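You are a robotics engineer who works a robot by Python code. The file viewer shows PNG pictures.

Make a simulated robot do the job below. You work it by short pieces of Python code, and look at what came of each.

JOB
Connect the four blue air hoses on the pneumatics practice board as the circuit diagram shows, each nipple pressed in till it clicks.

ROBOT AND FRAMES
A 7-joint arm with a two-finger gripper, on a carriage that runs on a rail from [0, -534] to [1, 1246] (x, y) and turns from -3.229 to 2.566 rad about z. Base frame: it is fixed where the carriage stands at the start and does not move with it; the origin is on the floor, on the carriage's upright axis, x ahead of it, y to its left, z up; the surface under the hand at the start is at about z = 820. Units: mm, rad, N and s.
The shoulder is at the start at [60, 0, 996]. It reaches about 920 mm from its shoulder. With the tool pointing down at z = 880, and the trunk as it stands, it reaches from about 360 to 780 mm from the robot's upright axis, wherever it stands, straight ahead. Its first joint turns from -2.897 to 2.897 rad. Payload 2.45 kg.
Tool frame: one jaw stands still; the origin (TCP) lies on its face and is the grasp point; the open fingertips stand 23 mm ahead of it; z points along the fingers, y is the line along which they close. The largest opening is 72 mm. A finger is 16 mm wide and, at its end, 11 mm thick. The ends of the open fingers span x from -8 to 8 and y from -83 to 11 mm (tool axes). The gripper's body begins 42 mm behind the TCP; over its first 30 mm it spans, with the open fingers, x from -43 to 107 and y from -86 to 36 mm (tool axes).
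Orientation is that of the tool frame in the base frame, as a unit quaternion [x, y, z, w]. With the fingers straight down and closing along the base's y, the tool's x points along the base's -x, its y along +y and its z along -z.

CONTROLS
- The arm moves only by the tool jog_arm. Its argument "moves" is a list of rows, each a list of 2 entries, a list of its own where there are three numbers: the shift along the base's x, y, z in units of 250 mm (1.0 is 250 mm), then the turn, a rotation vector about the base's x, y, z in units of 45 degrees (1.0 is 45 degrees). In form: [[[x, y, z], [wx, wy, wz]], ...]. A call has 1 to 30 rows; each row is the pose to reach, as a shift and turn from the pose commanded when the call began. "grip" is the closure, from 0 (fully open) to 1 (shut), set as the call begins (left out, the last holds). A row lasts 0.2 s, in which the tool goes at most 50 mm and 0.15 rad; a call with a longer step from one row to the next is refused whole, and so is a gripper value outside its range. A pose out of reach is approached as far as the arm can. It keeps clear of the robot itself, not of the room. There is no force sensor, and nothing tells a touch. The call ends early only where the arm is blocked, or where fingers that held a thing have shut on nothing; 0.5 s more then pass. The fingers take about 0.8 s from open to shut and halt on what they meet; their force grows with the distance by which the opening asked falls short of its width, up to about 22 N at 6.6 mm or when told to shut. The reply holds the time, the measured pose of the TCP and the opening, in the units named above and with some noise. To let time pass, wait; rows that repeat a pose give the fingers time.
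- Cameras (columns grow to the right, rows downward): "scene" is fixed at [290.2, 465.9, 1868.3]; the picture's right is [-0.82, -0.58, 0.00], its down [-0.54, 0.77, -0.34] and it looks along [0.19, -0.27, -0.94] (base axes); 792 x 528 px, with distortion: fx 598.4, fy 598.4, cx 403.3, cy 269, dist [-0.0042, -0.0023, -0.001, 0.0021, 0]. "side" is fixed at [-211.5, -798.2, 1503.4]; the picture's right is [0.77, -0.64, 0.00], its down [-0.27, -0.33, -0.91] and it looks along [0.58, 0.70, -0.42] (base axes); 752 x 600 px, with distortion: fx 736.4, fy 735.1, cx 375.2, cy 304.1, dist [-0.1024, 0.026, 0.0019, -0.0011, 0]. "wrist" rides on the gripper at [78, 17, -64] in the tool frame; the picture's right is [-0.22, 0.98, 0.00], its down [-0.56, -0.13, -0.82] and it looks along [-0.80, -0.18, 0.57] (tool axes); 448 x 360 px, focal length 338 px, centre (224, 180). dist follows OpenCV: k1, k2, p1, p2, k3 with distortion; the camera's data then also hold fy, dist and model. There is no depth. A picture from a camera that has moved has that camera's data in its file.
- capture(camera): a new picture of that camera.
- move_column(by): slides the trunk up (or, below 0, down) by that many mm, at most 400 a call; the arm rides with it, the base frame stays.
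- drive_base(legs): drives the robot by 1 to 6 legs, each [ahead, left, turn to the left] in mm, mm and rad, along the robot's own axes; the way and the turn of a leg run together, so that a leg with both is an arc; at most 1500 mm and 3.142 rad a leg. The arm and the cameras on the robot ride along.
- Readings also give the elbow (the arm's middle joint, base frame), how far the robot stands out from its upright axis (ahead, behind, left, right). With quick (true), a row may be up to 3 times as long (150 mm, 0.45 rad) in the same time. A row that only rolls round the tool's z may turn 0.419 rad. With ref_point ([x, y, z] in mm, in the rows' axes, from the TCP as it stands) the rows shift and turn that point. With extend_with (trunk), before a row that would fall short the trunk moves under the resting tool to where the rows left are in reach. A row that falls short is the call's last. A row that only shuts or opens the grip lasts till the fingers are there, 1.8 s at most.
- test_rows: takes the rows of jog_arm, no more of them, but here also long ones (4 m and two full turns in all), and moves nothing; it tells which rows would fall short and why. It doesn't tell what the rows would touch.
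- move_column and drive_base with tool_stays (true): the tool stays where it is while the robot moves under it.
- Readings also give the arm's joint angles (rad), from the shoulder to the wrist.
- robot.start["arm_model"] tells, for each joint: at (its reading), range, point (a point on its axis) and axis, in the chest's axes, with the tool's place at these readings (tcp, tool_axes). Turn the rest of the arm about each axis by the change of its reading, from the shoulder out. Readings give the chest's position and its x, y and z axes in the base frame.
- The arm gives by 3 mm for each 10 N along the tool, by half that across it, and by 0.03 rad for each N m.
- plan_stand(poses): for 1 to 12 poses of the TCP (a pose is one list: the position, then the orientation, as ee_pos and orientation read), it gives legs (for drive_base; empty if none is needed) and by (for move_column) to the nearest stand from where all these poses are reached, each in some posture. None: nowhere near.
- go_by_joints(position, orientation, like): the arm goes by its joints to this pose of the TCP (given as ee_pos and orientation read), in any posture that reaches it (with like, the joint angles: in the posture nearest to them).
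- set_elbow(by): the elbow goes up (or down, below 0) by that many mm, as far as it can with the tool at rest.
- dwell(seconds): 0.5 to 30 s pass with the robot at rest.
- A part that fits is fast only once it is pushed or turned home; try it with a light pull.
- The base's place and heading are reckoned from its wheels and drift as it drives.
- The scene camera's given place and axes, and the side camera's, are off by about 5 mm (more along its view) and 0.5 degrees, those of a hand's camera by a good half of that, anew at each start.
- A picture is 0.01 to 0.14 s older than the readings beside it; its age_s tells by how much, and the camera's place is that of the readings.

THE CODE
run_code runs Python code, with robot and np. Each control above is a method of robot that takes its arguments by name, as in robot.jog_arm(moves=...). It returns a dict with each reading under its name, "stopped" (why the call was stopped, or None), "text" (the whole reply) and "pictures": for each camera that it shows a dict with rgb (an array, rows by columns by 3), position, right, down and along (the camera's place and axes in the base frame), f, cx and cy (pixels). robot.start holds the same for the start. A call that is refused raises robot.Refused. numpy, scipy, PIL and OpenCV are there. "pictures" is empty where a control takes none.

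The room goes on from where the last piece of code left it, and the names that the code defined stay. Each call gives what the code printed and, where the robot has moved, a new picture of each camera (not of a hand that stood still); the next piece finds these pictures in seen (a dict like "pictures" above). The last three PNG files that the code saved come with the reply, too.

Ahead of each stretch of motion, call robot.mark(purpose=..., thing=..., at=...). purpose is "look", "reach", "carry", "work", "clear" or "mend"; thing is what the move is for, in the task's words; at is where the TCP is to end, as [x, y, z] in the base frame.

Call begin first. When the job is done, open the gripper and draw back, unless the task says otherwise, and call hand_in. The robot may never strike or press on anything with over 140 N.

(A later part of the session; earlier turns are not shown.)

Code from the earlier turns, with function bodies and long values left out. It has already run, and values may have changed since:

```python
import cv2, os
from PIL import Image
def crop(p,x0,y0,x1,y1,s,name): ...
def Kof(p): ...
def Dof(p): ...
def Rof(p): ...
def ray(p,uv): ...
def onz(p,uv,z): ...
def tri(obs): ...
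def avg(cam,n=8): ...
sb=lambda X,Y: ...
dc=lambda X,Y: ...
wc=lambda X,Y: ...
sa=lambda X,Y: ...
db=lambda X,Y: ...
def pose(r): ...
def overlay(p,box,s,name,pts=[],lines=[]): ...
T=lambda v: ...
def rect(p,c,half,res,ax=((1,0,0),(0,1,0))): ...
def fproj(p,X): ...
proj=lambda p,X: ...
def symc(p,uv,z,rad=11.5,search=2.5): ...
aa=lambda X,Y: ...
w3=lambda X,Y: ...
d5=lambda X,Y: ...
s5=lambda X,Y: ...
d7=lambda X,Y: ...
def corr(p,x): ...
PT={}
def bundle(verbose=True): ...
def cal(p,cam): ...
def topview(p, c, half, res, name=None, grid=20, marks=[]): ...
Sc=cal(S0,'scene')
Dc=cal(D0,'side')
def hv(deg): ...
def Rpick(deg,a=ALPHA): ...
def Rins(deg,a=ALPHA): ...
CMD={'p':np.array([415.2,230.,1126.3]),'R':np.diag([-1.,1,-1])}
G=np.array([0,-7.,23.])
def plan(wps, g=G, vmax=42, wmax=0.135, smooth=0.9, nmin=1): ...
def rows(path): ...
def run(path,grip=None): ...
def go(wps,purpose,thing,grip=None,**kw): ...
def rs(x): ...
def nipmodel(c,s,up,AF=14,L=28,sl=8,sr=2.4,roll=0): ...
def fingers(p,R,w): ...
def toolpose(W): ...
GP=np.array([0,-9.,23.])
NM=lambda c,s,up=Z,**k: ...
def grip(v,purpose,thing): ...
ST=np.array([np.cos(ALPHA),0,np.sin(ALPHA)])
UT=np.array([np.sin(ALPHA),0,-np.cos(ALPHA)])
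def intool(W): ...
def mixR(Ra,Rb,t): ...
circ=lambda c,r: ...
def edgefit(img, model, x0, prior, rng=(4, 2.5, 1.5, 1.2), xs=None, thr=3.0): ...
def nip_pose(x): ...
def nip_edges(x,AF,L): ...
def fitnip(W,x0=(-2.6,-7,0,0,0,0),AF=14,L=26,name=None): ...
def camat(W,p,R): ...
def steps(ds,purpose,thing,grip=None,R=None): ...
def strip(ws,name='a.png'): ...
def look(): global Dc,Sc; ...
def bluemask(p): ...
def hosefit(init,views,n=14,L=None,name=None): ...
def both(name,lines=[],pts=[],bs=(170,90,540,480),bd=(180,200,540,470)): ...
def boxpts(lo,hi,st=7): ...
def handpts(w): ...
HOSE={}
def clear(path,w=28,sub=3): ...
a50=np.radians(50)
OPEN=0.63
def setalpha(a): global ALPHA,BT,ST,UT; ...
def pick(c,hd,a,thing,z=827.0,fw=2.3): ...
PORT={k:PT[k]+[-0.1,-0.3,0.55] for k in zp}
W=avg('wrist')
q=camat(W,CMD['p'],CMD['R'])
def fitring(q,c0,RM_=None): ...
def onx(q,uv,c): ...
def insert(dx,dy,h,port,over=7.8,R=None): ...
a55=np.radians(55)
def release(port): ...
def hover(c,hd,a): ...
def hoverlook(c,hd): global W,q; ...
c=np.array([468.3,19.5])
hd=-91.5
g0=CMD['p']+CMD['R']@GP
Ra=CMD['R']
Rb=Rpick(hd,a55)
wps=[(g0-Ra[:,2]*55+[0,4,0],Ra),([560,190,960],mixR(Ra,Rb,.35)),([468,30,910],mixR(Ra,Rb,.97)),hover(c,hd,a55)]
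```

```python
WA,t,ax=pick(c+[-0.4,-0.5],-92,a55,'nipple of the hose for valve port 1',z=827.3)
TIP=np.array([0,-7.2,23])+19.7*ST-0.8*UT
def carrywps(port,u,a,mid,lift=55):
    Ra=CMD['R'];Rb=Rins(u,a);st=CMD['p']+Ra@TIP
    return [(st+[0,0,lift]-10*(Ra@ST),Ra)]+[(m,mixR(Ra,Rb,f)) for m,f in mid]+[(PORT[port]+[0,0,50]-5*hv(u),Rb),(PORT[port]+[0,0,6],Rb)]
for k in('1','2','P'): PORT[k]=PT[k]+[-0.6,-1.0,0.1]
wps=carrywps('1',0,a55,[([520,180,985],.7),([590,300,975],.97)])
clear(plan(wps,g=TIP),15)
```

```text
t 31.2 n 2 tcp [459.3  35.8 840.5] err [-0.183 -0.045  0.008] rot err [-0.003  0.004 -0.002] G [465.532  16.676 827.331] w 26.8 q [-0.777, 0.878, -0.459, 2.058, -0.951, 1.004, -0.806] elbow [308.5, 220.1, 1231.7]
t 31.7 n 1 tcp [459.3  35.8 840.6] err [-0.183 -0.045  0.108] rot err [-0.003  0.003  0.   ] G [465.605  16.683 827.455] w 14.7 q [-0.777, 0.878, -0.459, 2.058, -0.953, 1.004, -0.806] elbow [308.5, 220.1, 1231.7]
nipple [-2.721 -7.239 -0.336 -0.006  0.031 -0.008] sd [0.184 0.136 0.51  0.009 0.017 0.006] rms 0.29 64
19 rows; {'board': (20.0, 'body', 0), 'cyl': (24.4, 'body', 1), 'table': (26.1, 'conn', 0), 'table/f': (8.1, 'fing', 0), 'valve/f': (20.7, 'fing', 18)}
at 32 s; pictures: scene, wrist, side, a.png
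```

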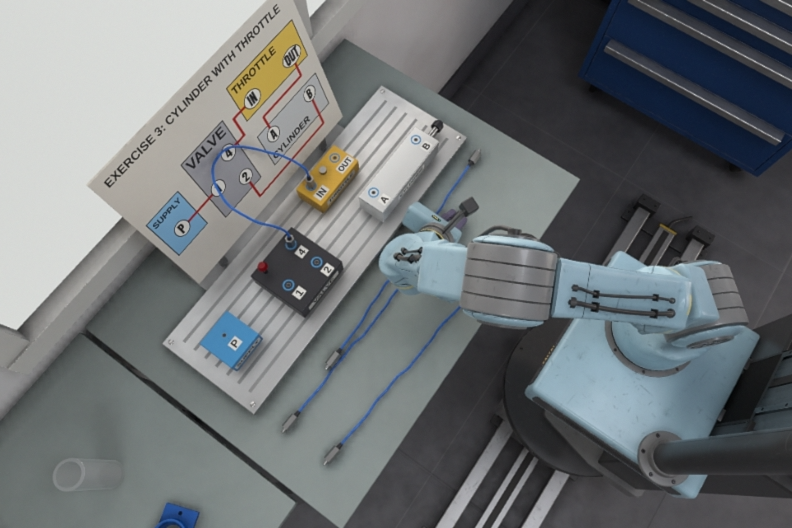

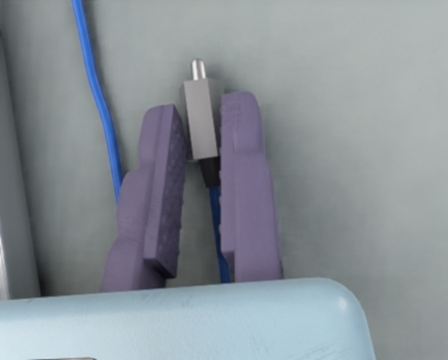

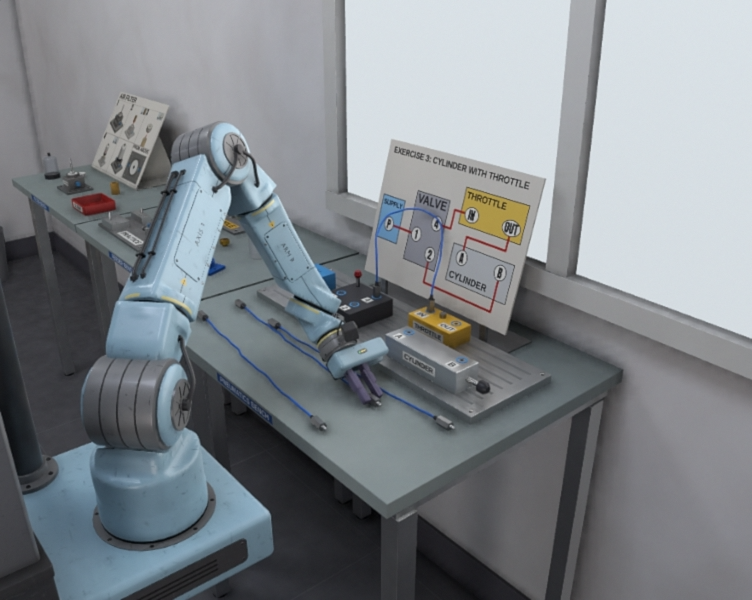

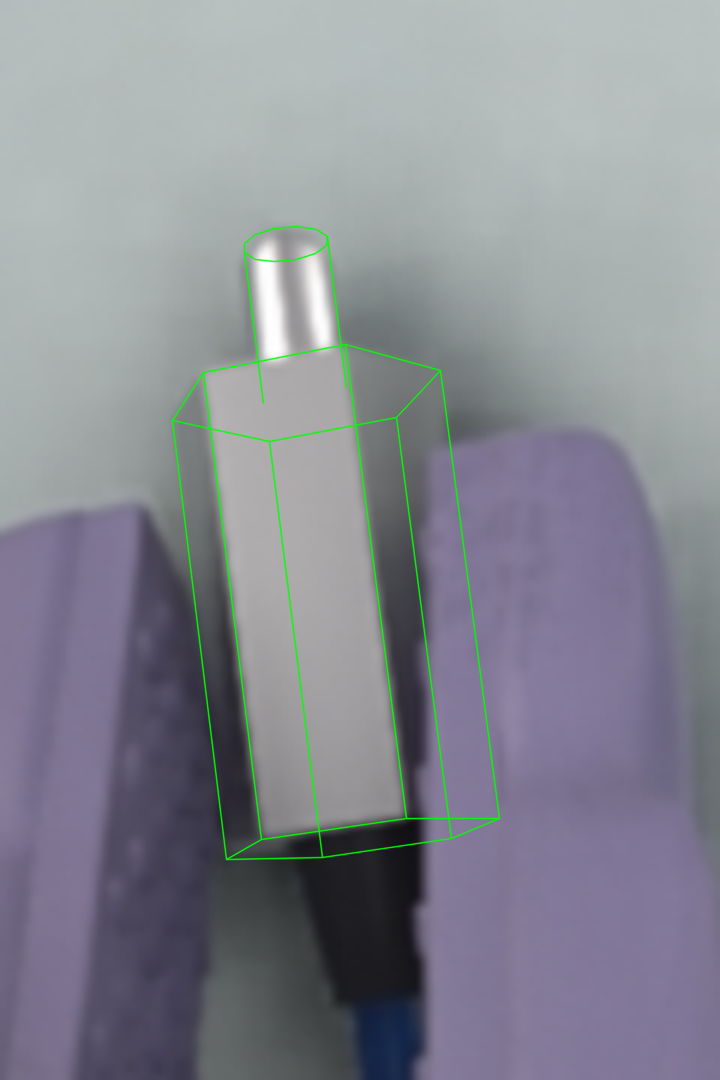

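```python
def ringguess(q,c):
    res=0.25;im=rect(q,c,(22,16),res);b=im[...,2]-im[...,0]
    yy,xx=np.mgrid[-46:47,-46:47]*res;rr=np.hypot(xx,yy);k=((rr>7.4)&(rr<10)).astype(np.float32)
    m=cv2.matchTemplate(b.astype(np.float32),k,cv2.TM_CCOEFF_NORMED);j,i=np.unravel_index(m.argmax(),m.shape)
    X=np.array(c)+[(i+46)*res-22,(j+46)*res-16,0]
    return onx(q,proj(q,X)[0],c)-[0,0,.55]
def measure(port,x0=(-2.4,-7.2,-0.6,0,0,0)):
    global W,q,t,ax,cr
    W=avg('wrist');print('cam pose err',toolpose(W)[0]-CMD['p']);t,ax,x=fitnip(W,x0)
    q=camat(W,CMD['p'],CMD['R']);cg=ringguess(q,PORT[port]);cr=fitring(q,cg)
    tip=CMD['p']+CMD['R']@t;cb,B=nip_pose(x);cb=CMD['p']+CMD['R']@cb;B=CMD['R']@B
    print('prior',PORT[port],'guess',cg,'ring',cr,'tip',tip,'body',cb,'axis',B[:,0],'\nring-tip',cr-tip,'guess-body',cg-cb)
    overlay(q,(130,0,290,200),5,'a.png',lines=[circ(cr+[0,0,.55],10)]+NM(cb,B[:,0],B[:,2]),pts=[cr])
    look();u=proj(Dc,PT[port])[0].round().astype(int);overlay(Dc,(u[0]-30,u[1]-35,u[0]+30,u[1]+15),14,'b.png',pts=[PT[port]])
    both('c.png',bs=(150,90,540,528))
r=go(wps,'carry','hose nipple to valve port 1',g=TIP)
measure('1')
```

```text
t 36.0 n 19 tcp [613.2 324.6 921.5] err [-1.419  0.45   0.373] rot err [0.001 0.002 0.003] G [626.381 317.658 902.63 ] w 14.7 q [-0.967, 0.794, -0.538, 1.63, -0.037, 0.333, 0.541] elbow [254.2, 244.3, 1254.7]
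cam pose err [-1.57  -0.53   0.306]
nipple [-2.71  -7.156 -0.234  0.009  0.013 -0.017] sd [0.183 0.141 0.511 0.009 0.017 0.006] rms 0.25 69
ring [628.898 317.08  875.732   1.255] sd [0.362 0.082 0.157 0.037] rms 0.1 54
prior [628.611 316.95  876.587] guess [628.51  317.062 875.752] ring [628.898 317.08  875.732] tip [628.33  316.616 883.002] body [628.046 316.994 904.997] axis [ 0.013 -0.017 -1.   ] 
ring-tip [ 0.569  0.464 -7.27 ] guess-body [  0.465   0.068 -29.245]
at 36 s; pictures: scene, wrist, side, _s.png, _d.png, c.png
```

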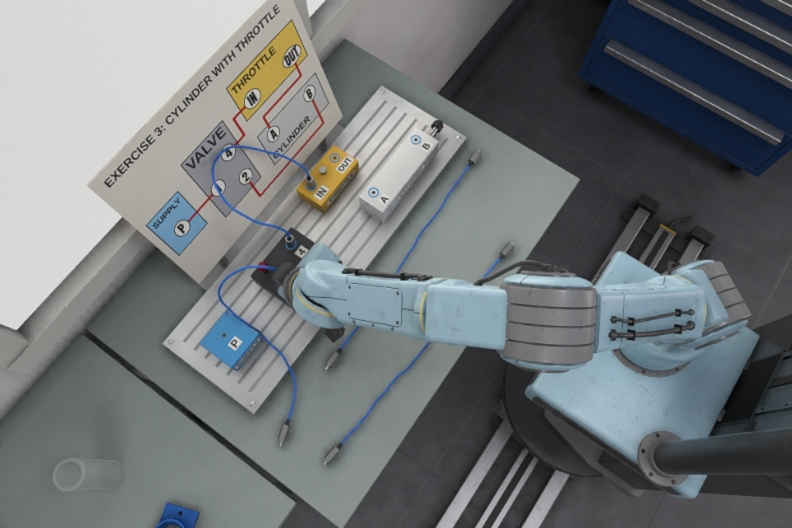

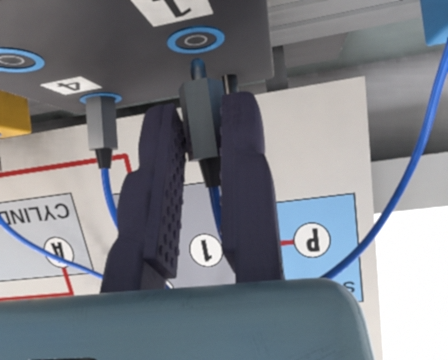

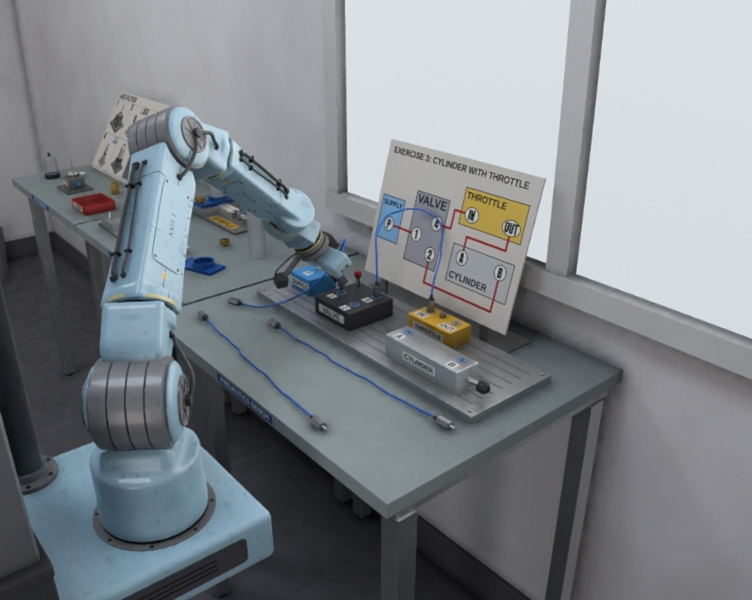

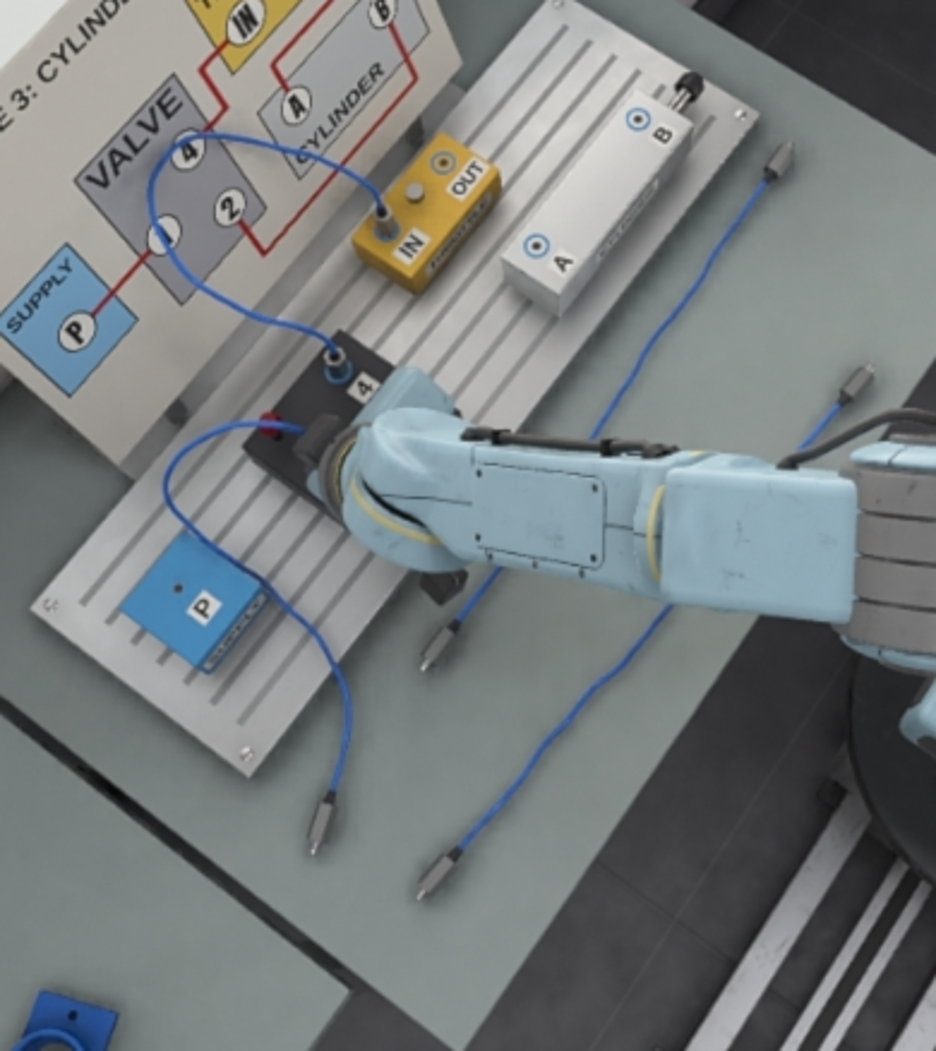

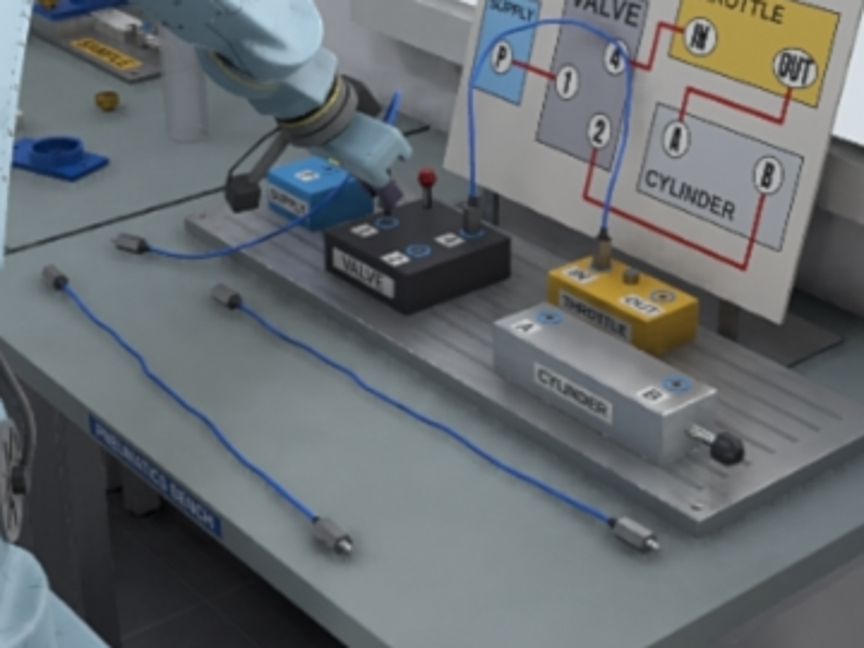

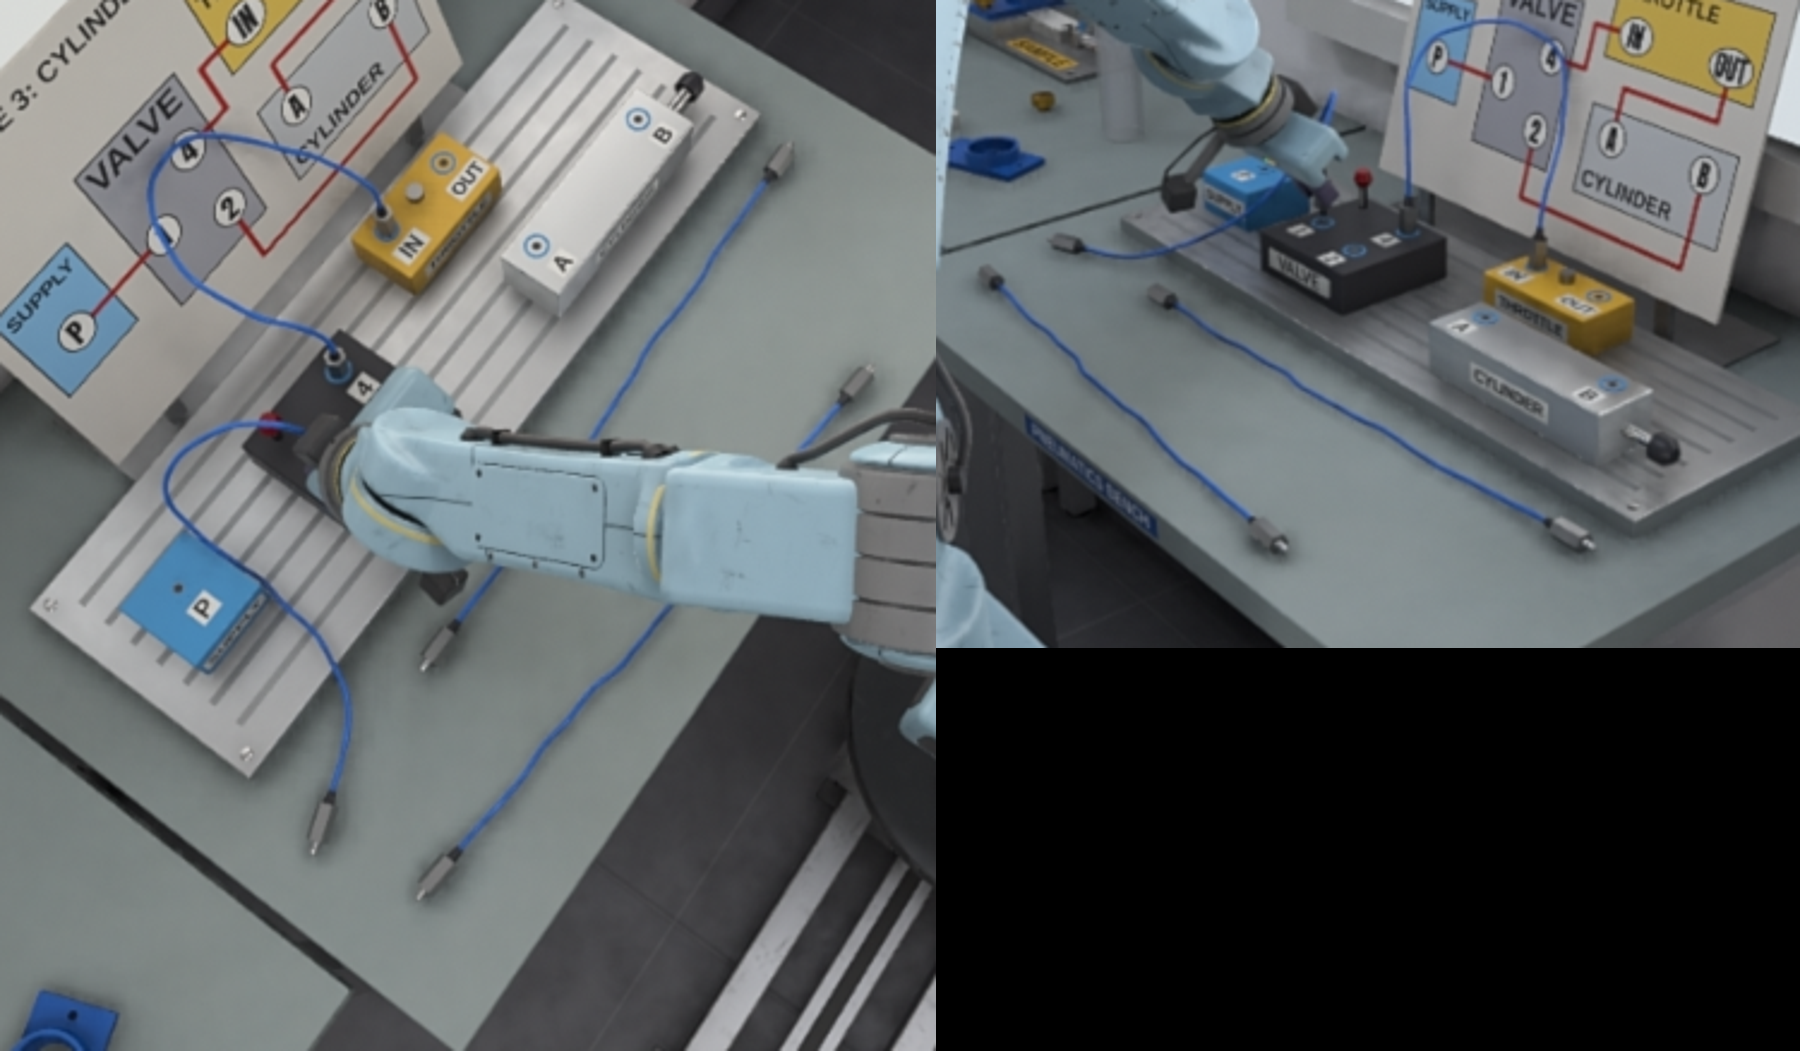

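View /workdir/runs/start0/a.png

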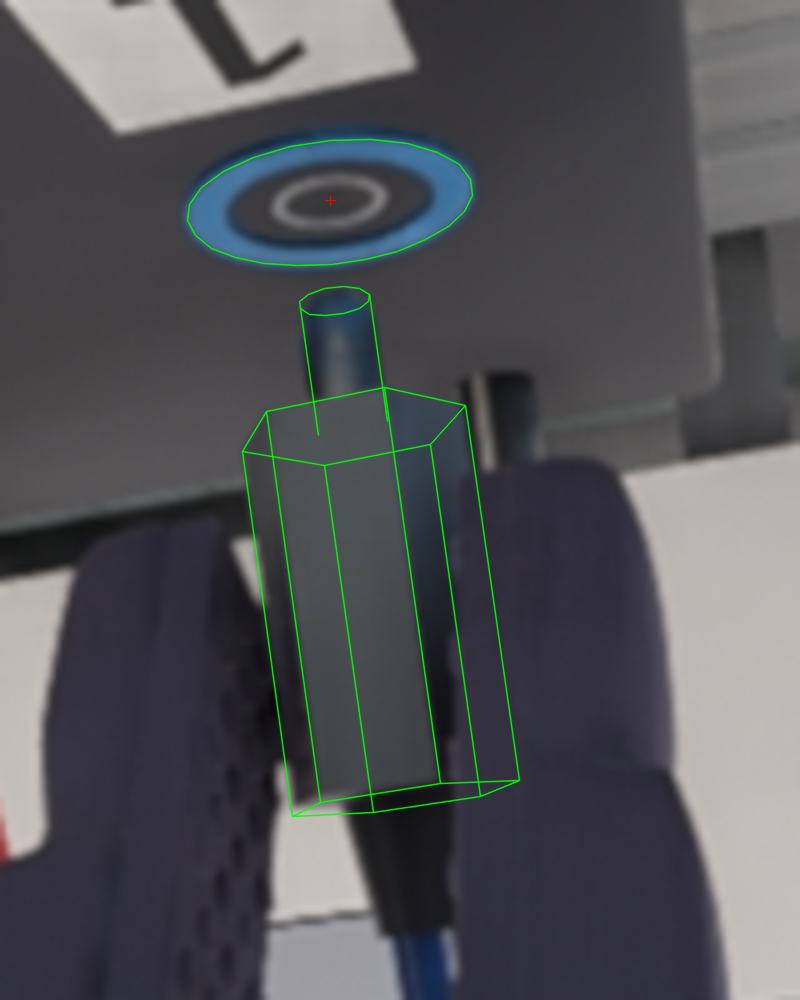

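View /workdir/runs/start0/b.png

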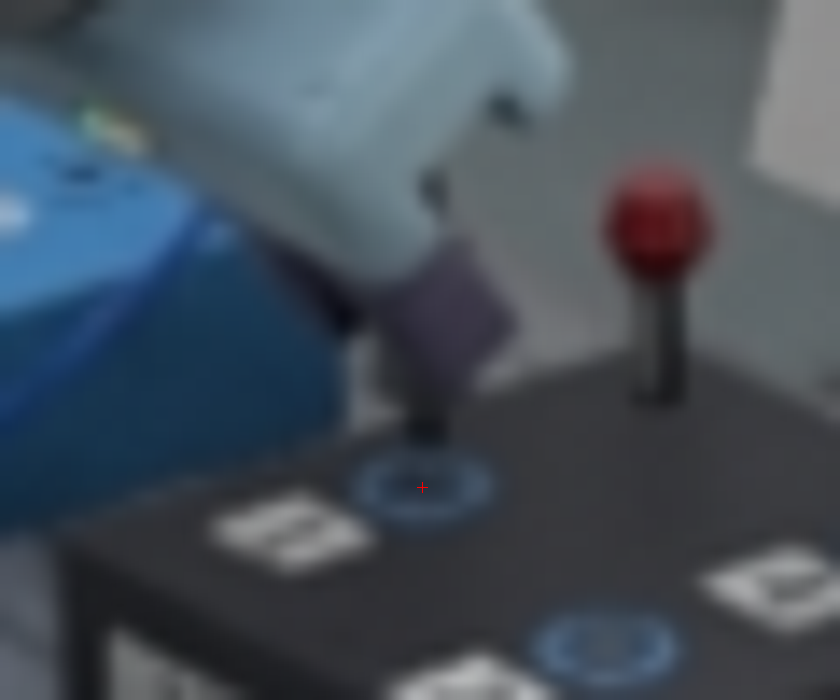

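```python
insert(0,0.5,7.1,'valve port 1')
def ov(p,box,s,pts,lines):
    x0,y0,x1,y1=box
    im=np.array(Image.fromarray(p['rgb']).crop(box).resize((int((x1-x0)*s),int((y1-y0)*s)),Image.BICUBIC))
    f=lambda X:[tuple(int(round(v)) for v in (q-[x0,y0])*s) for q in proj(p,X)]
    for X in pts: cv2.drawMarker(im,f(X)[0],(255,0,0),cv2.MARKER_CROSS,10,1)
    for L in lines:
        q=f(L)
        for a,b in zip(q[:-1],q[1:]): cv2.line(im,a,b,(0,255,0),1,cv2.LINE_AA)
    return Image.fromarray(im)
def both(name,lines=[],pts=[],bs=(170,90,540,480),bd=(180,180,540,470)):
    a=ov(Sc,bs,2.4,pts,lines);b=ov(Dc,bd,2.4,pts,lines);im=Image.new('RGB',(a.width+b.width,max(a.height,b.height)));im.paste(a,(0,0));im.paste(b,(a.width,0));im.save(name)
look()
HOSE['h3']=hosefit([PT['1']+[0,0,35],onz(Sc,(245,268),950),onz(Sc,(220,292),930),onz(Sc,(245,324),880),onz(Sc,(280,353),845),onz(Sc,(295,385),827),onz(Sc,(288,420),827)],[Sc,Dc])
both('b.png',[HOSE['h3']])
topview(Sc,[490,515,827.5],(50,50),0.125,'c.png',grid=10)
```

```text
t 37.7 n 7 tcp [613.6 326.1 905.6] err [-1.019  1.45   8.373] rot err [ 0.003 -0.009  0.005] G [627.    319.216 886.864] w 14.7 q [-0.97, 0.826, -0.539, 1.641, -0.017, 0.283, 0.562] elbow [255.2, 254.0, 1247.0]
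expected seat 905.027393339749 pressed 905.4897883595338
t 38.3 n 2 tcp [614.  326.1 905.9] err [-0.619  1.45  -2.127] rot err [0.003 0.003 0.005] G [627.162 319.215 886.996] w 14.7 q [-0.963, 0.819, -0.531, 1.637, -0.021, 0.3, 0.552] elbow [259.0, 252.5, 1250.4]
pulled 905.7223053407611 cmd 908.027393339749
length 433.0
[[629.0, 318.0, 911.0], [645.0, 325.0, 947.0], [667.0, 343.0, 954.0], [687.0, 365.0, 956.0], [698.0, 385.0, 946.0], [698.0, 402.0, 922.0], [684.0, 412.0, 897.0], [659.0, 414.0, 874.0], [632.0, 413.0, 858.0], [605.0, 414.0, 850.0], [578.0, 418.0, 844.0], [553.0, 426.0, 839.0], [531.0, 439.0, 833.0], [514.0, 458.0, 829.0], [503.0, 480.0, 827.0]]
at 38 s; pictures: scene, wrist, side, a.png, b.png, c.png
```

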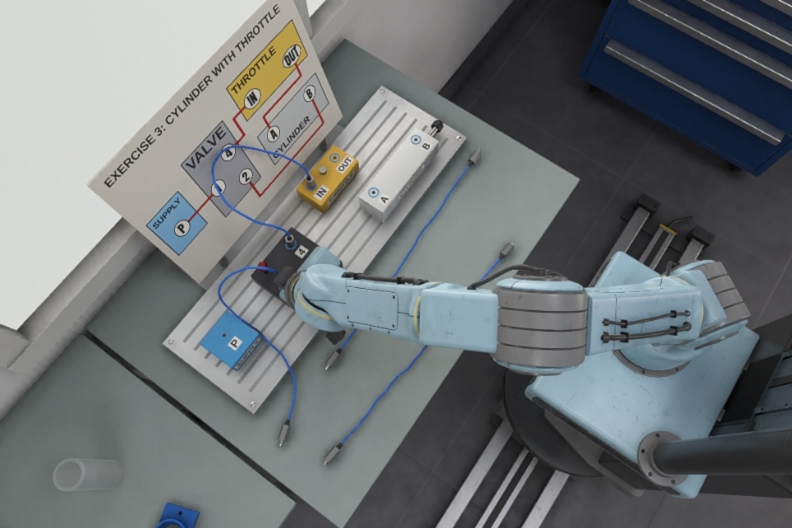

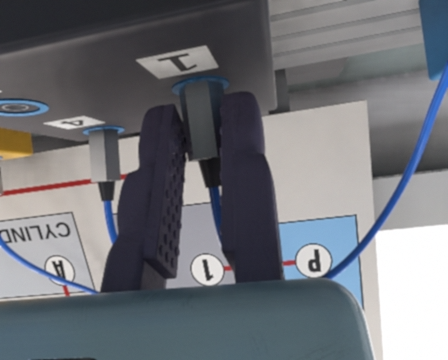

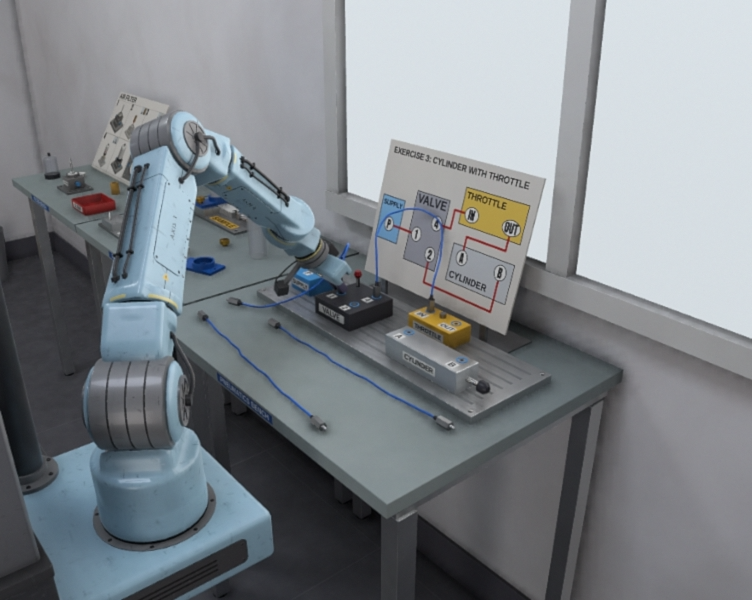

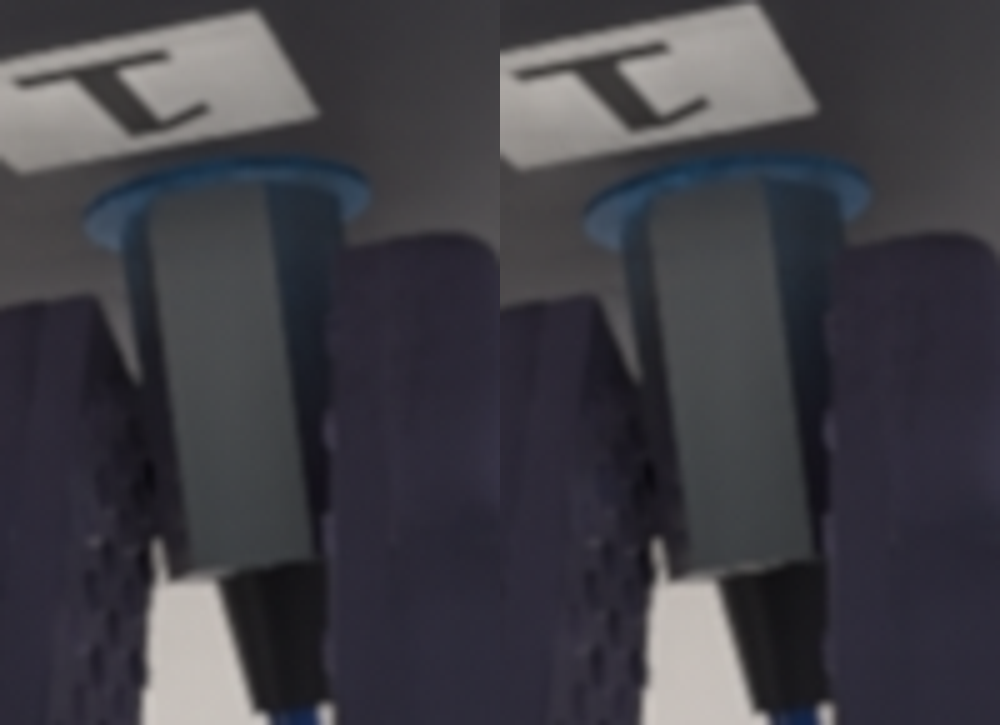

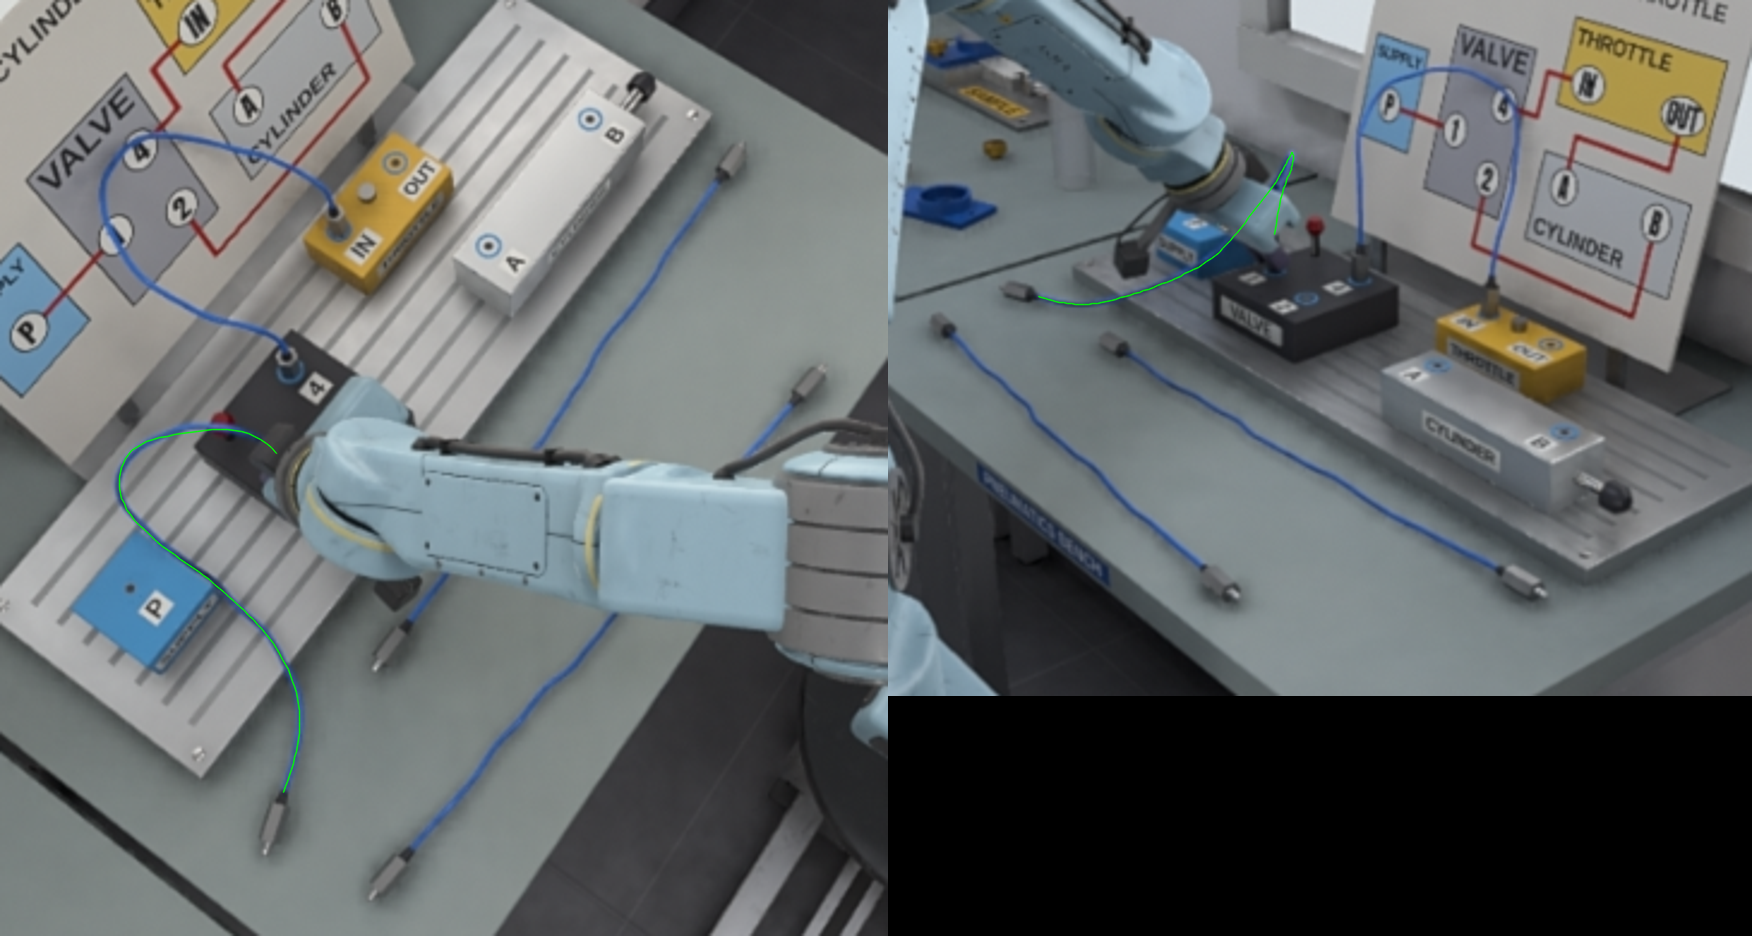

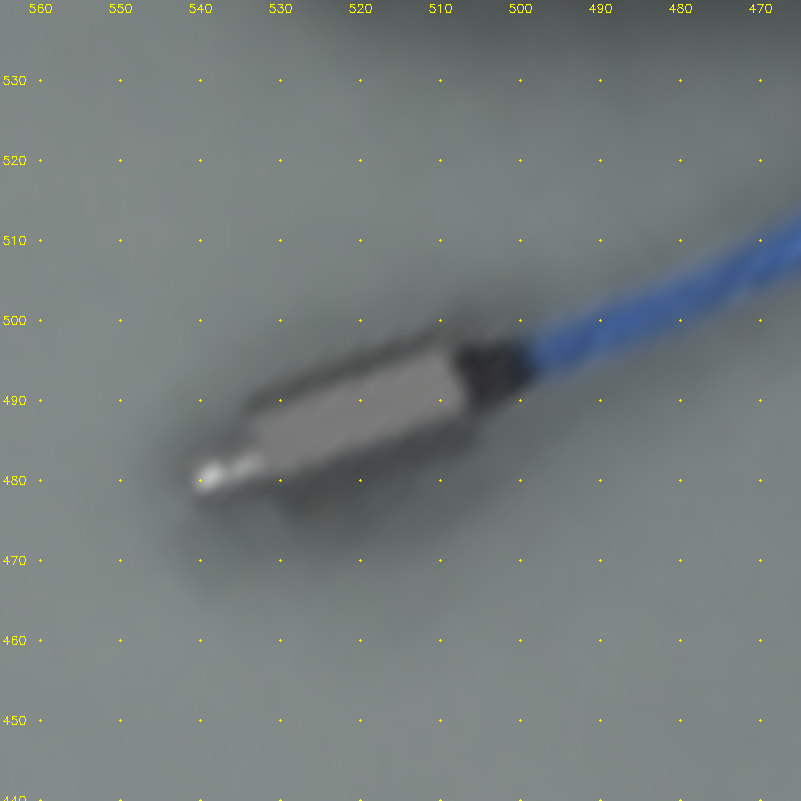

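```python
c=np.array([486.6,520.0]);hd=109
g0=CMD['p']+CMD['R']@GP;Ra=CMD['R'];Rb=Rpick(hd,a50)
wps=[(g0-Ra[:,2]*55+[0,4,0],Ra),([520,400,950],mixR(Ra,Rb,.4)),([486,515,905],mixR(Ra,Rb,.97)),hover(c,hd,a50)]
clear(plan(wps,g=GP));clear([(np.r_[c,827]+2.3*hv(hd)-Rb@GP,Rb)])
Ri=Rins(0,a50);pp=PORT['P']+[0,0,10.5]-Ri@G;print('wrist dist',np.linalg.norm(pp-182*Ri[:,2]-[60,0,996]))
```

```text
16 rows; {'valve/f': (13.5, 'fing', 0), 'h3/f': (7.4, 'fing', 0), 'table/f': (29.3, 'fing', 15)}
1 rows; {'board': (13.7, 'conn', 0), 'h3': (11.1, 'conn', 0), 'table': (26.1, 'conn', 0), 'table/f': (0.9, 'fing', 0), 'h3/f': (8.0, 'fing', 0)}
wrist dist 657.0665635759746
at 38 s; pictures: none, as the robot has not moved
```

```python
if release('valve port 1'):
    r=go(wps,'reach','second nipple of the hose, for supply P',g=GP);hoverlook(c,hd)
```

```text
t 39.3 n 2 tcp [614.8 326.1 906.3] err [0.181 0.75  0.773] rot err [ 0.002 -0.     0.001] G [628.004 319.144 887.451] w 26.7 q [-0.965, 0.824, -0.532, 1.634, -0.021, 0.302, 0.555] elbow [258.0, 251.7, 1248.3]
t 42.9 n 16 tcp [504.4 509.4 869.5] err [ 0.521 -0.348 -0.684] rot err [-0.004  0.002  0.002] G [491.981 523.701 854.693] w 26.4 q [-0.679, 0.99, -0.037, 1.354, 0.93, 1.072, 0.756] elbow [342.7, 225.5, 1185.7]
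[ 0.643 -0.37   1.524]
at 43 s; pictures: scene, wrist, side, a.png
```

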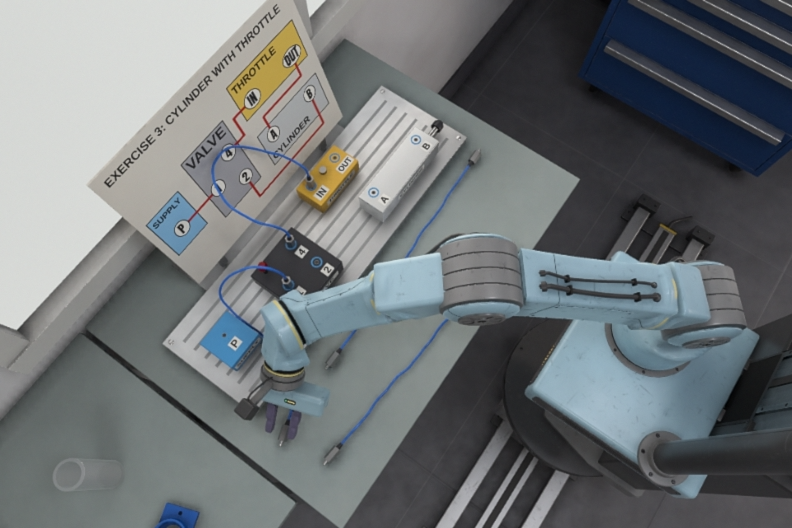

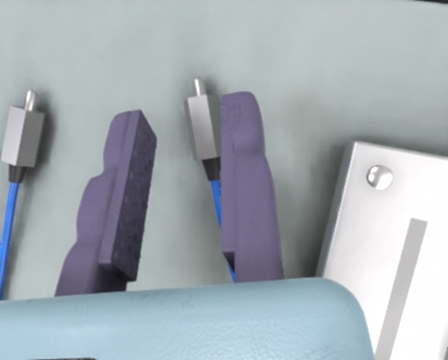

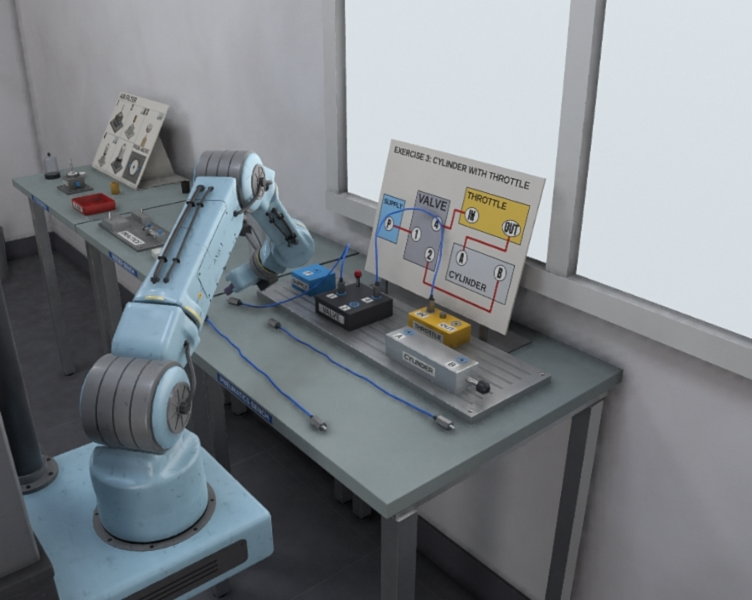

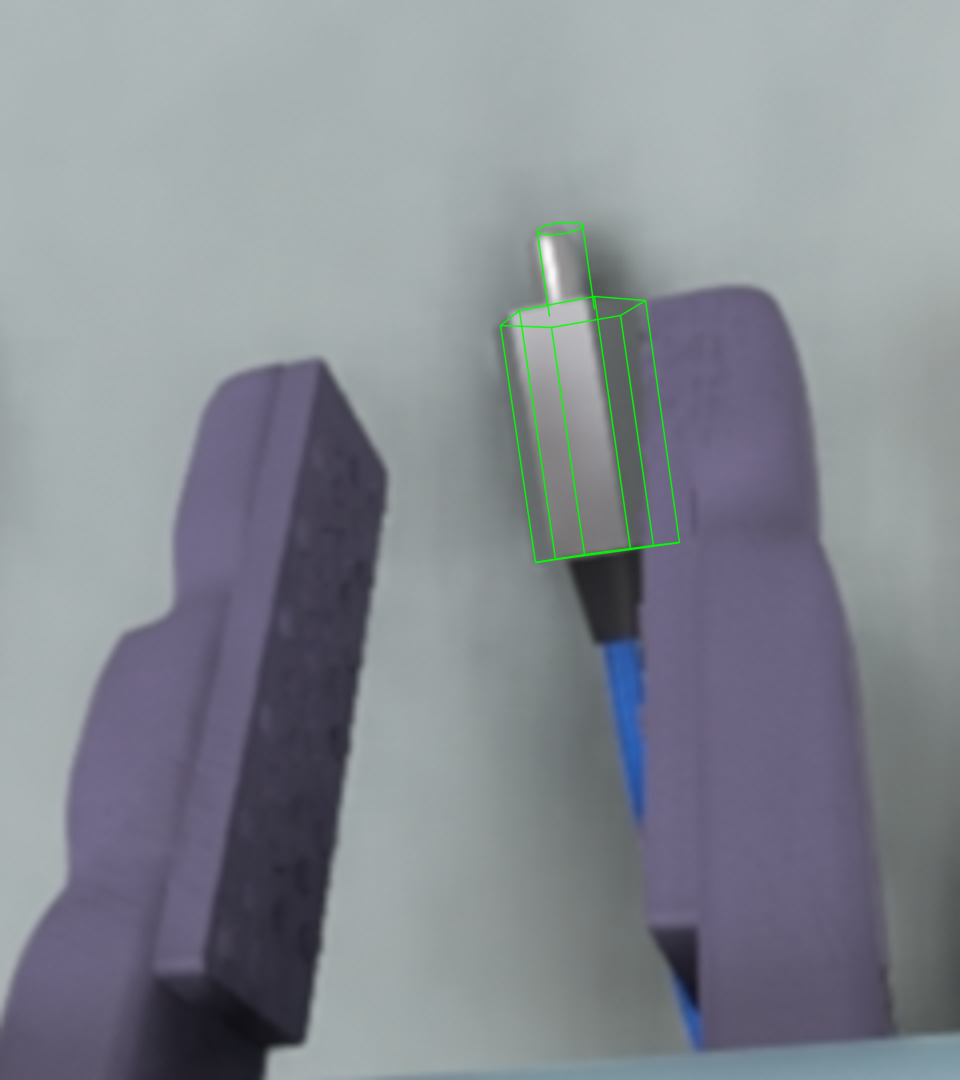

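```python
WA,t,ax=pick(c+[-0.1,-0.2],110.5,a50,'second nipple of the hose, for supply P',z=827.0)
TIP=np.array([0,-7.2,23])+19.7*ST-0.3*UT
del HOSE['h3']
wps=carrywps('P',0,a50,[([545,505,950],.7)])
clear(plan(wps,g=TIP),15)
```

```text
t 43.8 n 2 tcp [500.9 509.4 843. ] err [0.605 0.797 1.216] rot err [-0.002  0.001  0.   ] G [488.162 523.419 828.194] w 26.7 q [-0.668, 1.038, -0.016, 1.351, 0.941, 1.058, 0.703] elbow [349.3, 229.2, 1171.9]
t 44.5 n 1 tcp [500.8 509.4 842.8] err [0.505 0.797 1.016] rot err [-0.002 -0.001 -0.003] G [488.134 523.469 827.98 ] w 14.7 q [-0.668, 1.038, -0.016, 1.351, 0.941, 1.058, 0.703] elbow [349.3, 229.2, 1171.9]
nipple [-2.801 -7.22   0.824 -0.015  0.036 -0.009] sd [0.124 0.114 0.411 0.01  0.017 0.006] rms 0.35 71
17 rows; {'board': (18.9, 'conn', 0), 'table/f': (8.1, 'fing', 0), 'supply/f': (19.6, 'fing', 16)}
at 45 s; pictures: scene, wrist, side, a.png
```

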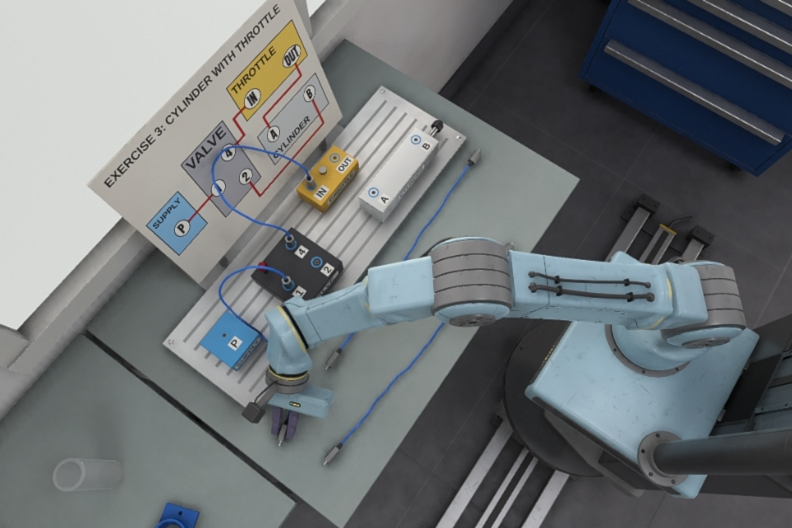

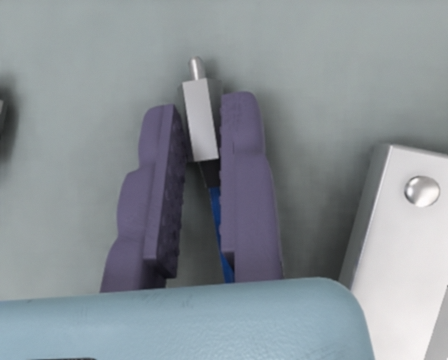

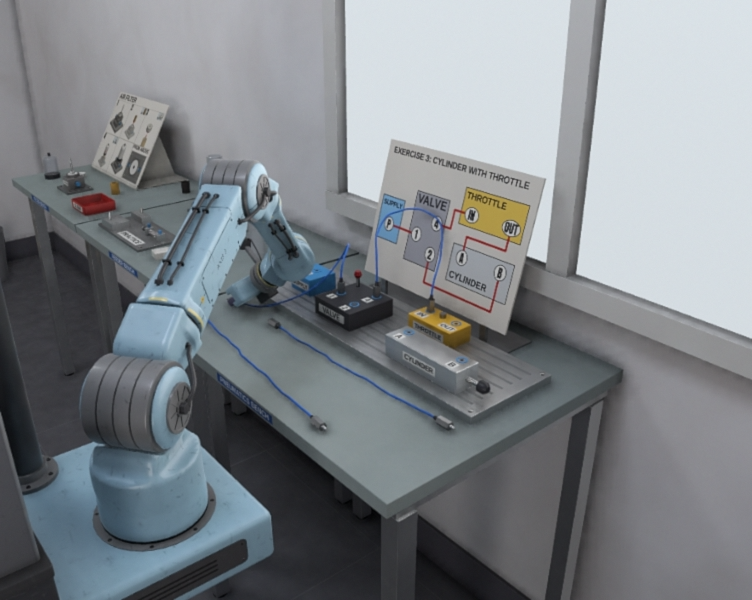

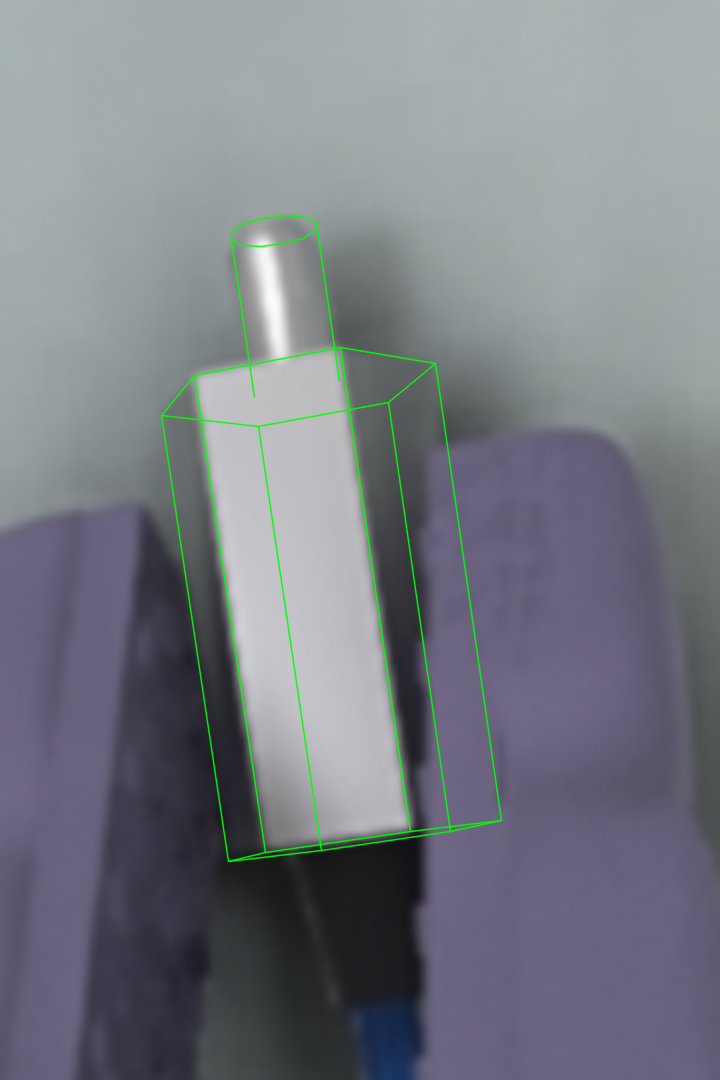

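```python
wps=carrywps('P',0,a50,[([545,505,975],.85)])
r=go(wps,'carry','hose nipple to supply P',g=TIP)
W=avg('wrist');print('cam pose err',toolpose(W)[0]-CMD['p']);t,ax,x=fitnip(W,(-2.7,-7.2,0,0,0,0))
q=camat(W,CMD['p'],CMD['R']);cb,B=nip_pose(x);cb=CMD['p']+CMD['R']@cb;B=CMD['R']@B
print('tip',CMD['p']+CMD['R']@t,'body',cb,PORT['P'])
overlay(q,(130,0,290,200),6,'a.png',lines=NM(cb,B[:,0],B[:,2]),pts=[PORT['P']])
look();u=proj(Dc,PT['P'])[0].round().astype(int);overlay(Dc,(u[0]-30,u[1]-35,u[0]+30,u[1]+15),14,'b.png',pts=[PT['P']])
```

```text
t 48.6 n 18 tcp [647.5 458.  920.2] err [1.003 0.907 0.839] rot err [ 0.002 -0.006  0.007] G [662.439 451.134 902.659] w 14.7 q [-1.045, 1.045, -0.592, 1.136, -0.164, 0.618, 0.695] elbow [261.3, 305.5, 1172.1]
cam pose err [ 0.22   0.101 -1.203]
nipple [-2.49  -7.477 -0.361 -0.024  0.004 -0.005] sd [0.13  0.118 0.407 0.012 0.018 0.007] rms 0.25 73
tip [661.718 449.495 882.232] body [661.642 449.616 904.232] [661.581 449.893 876.042]
at 49 s; pictures: scene, wrist, side, a.png, b.png
```

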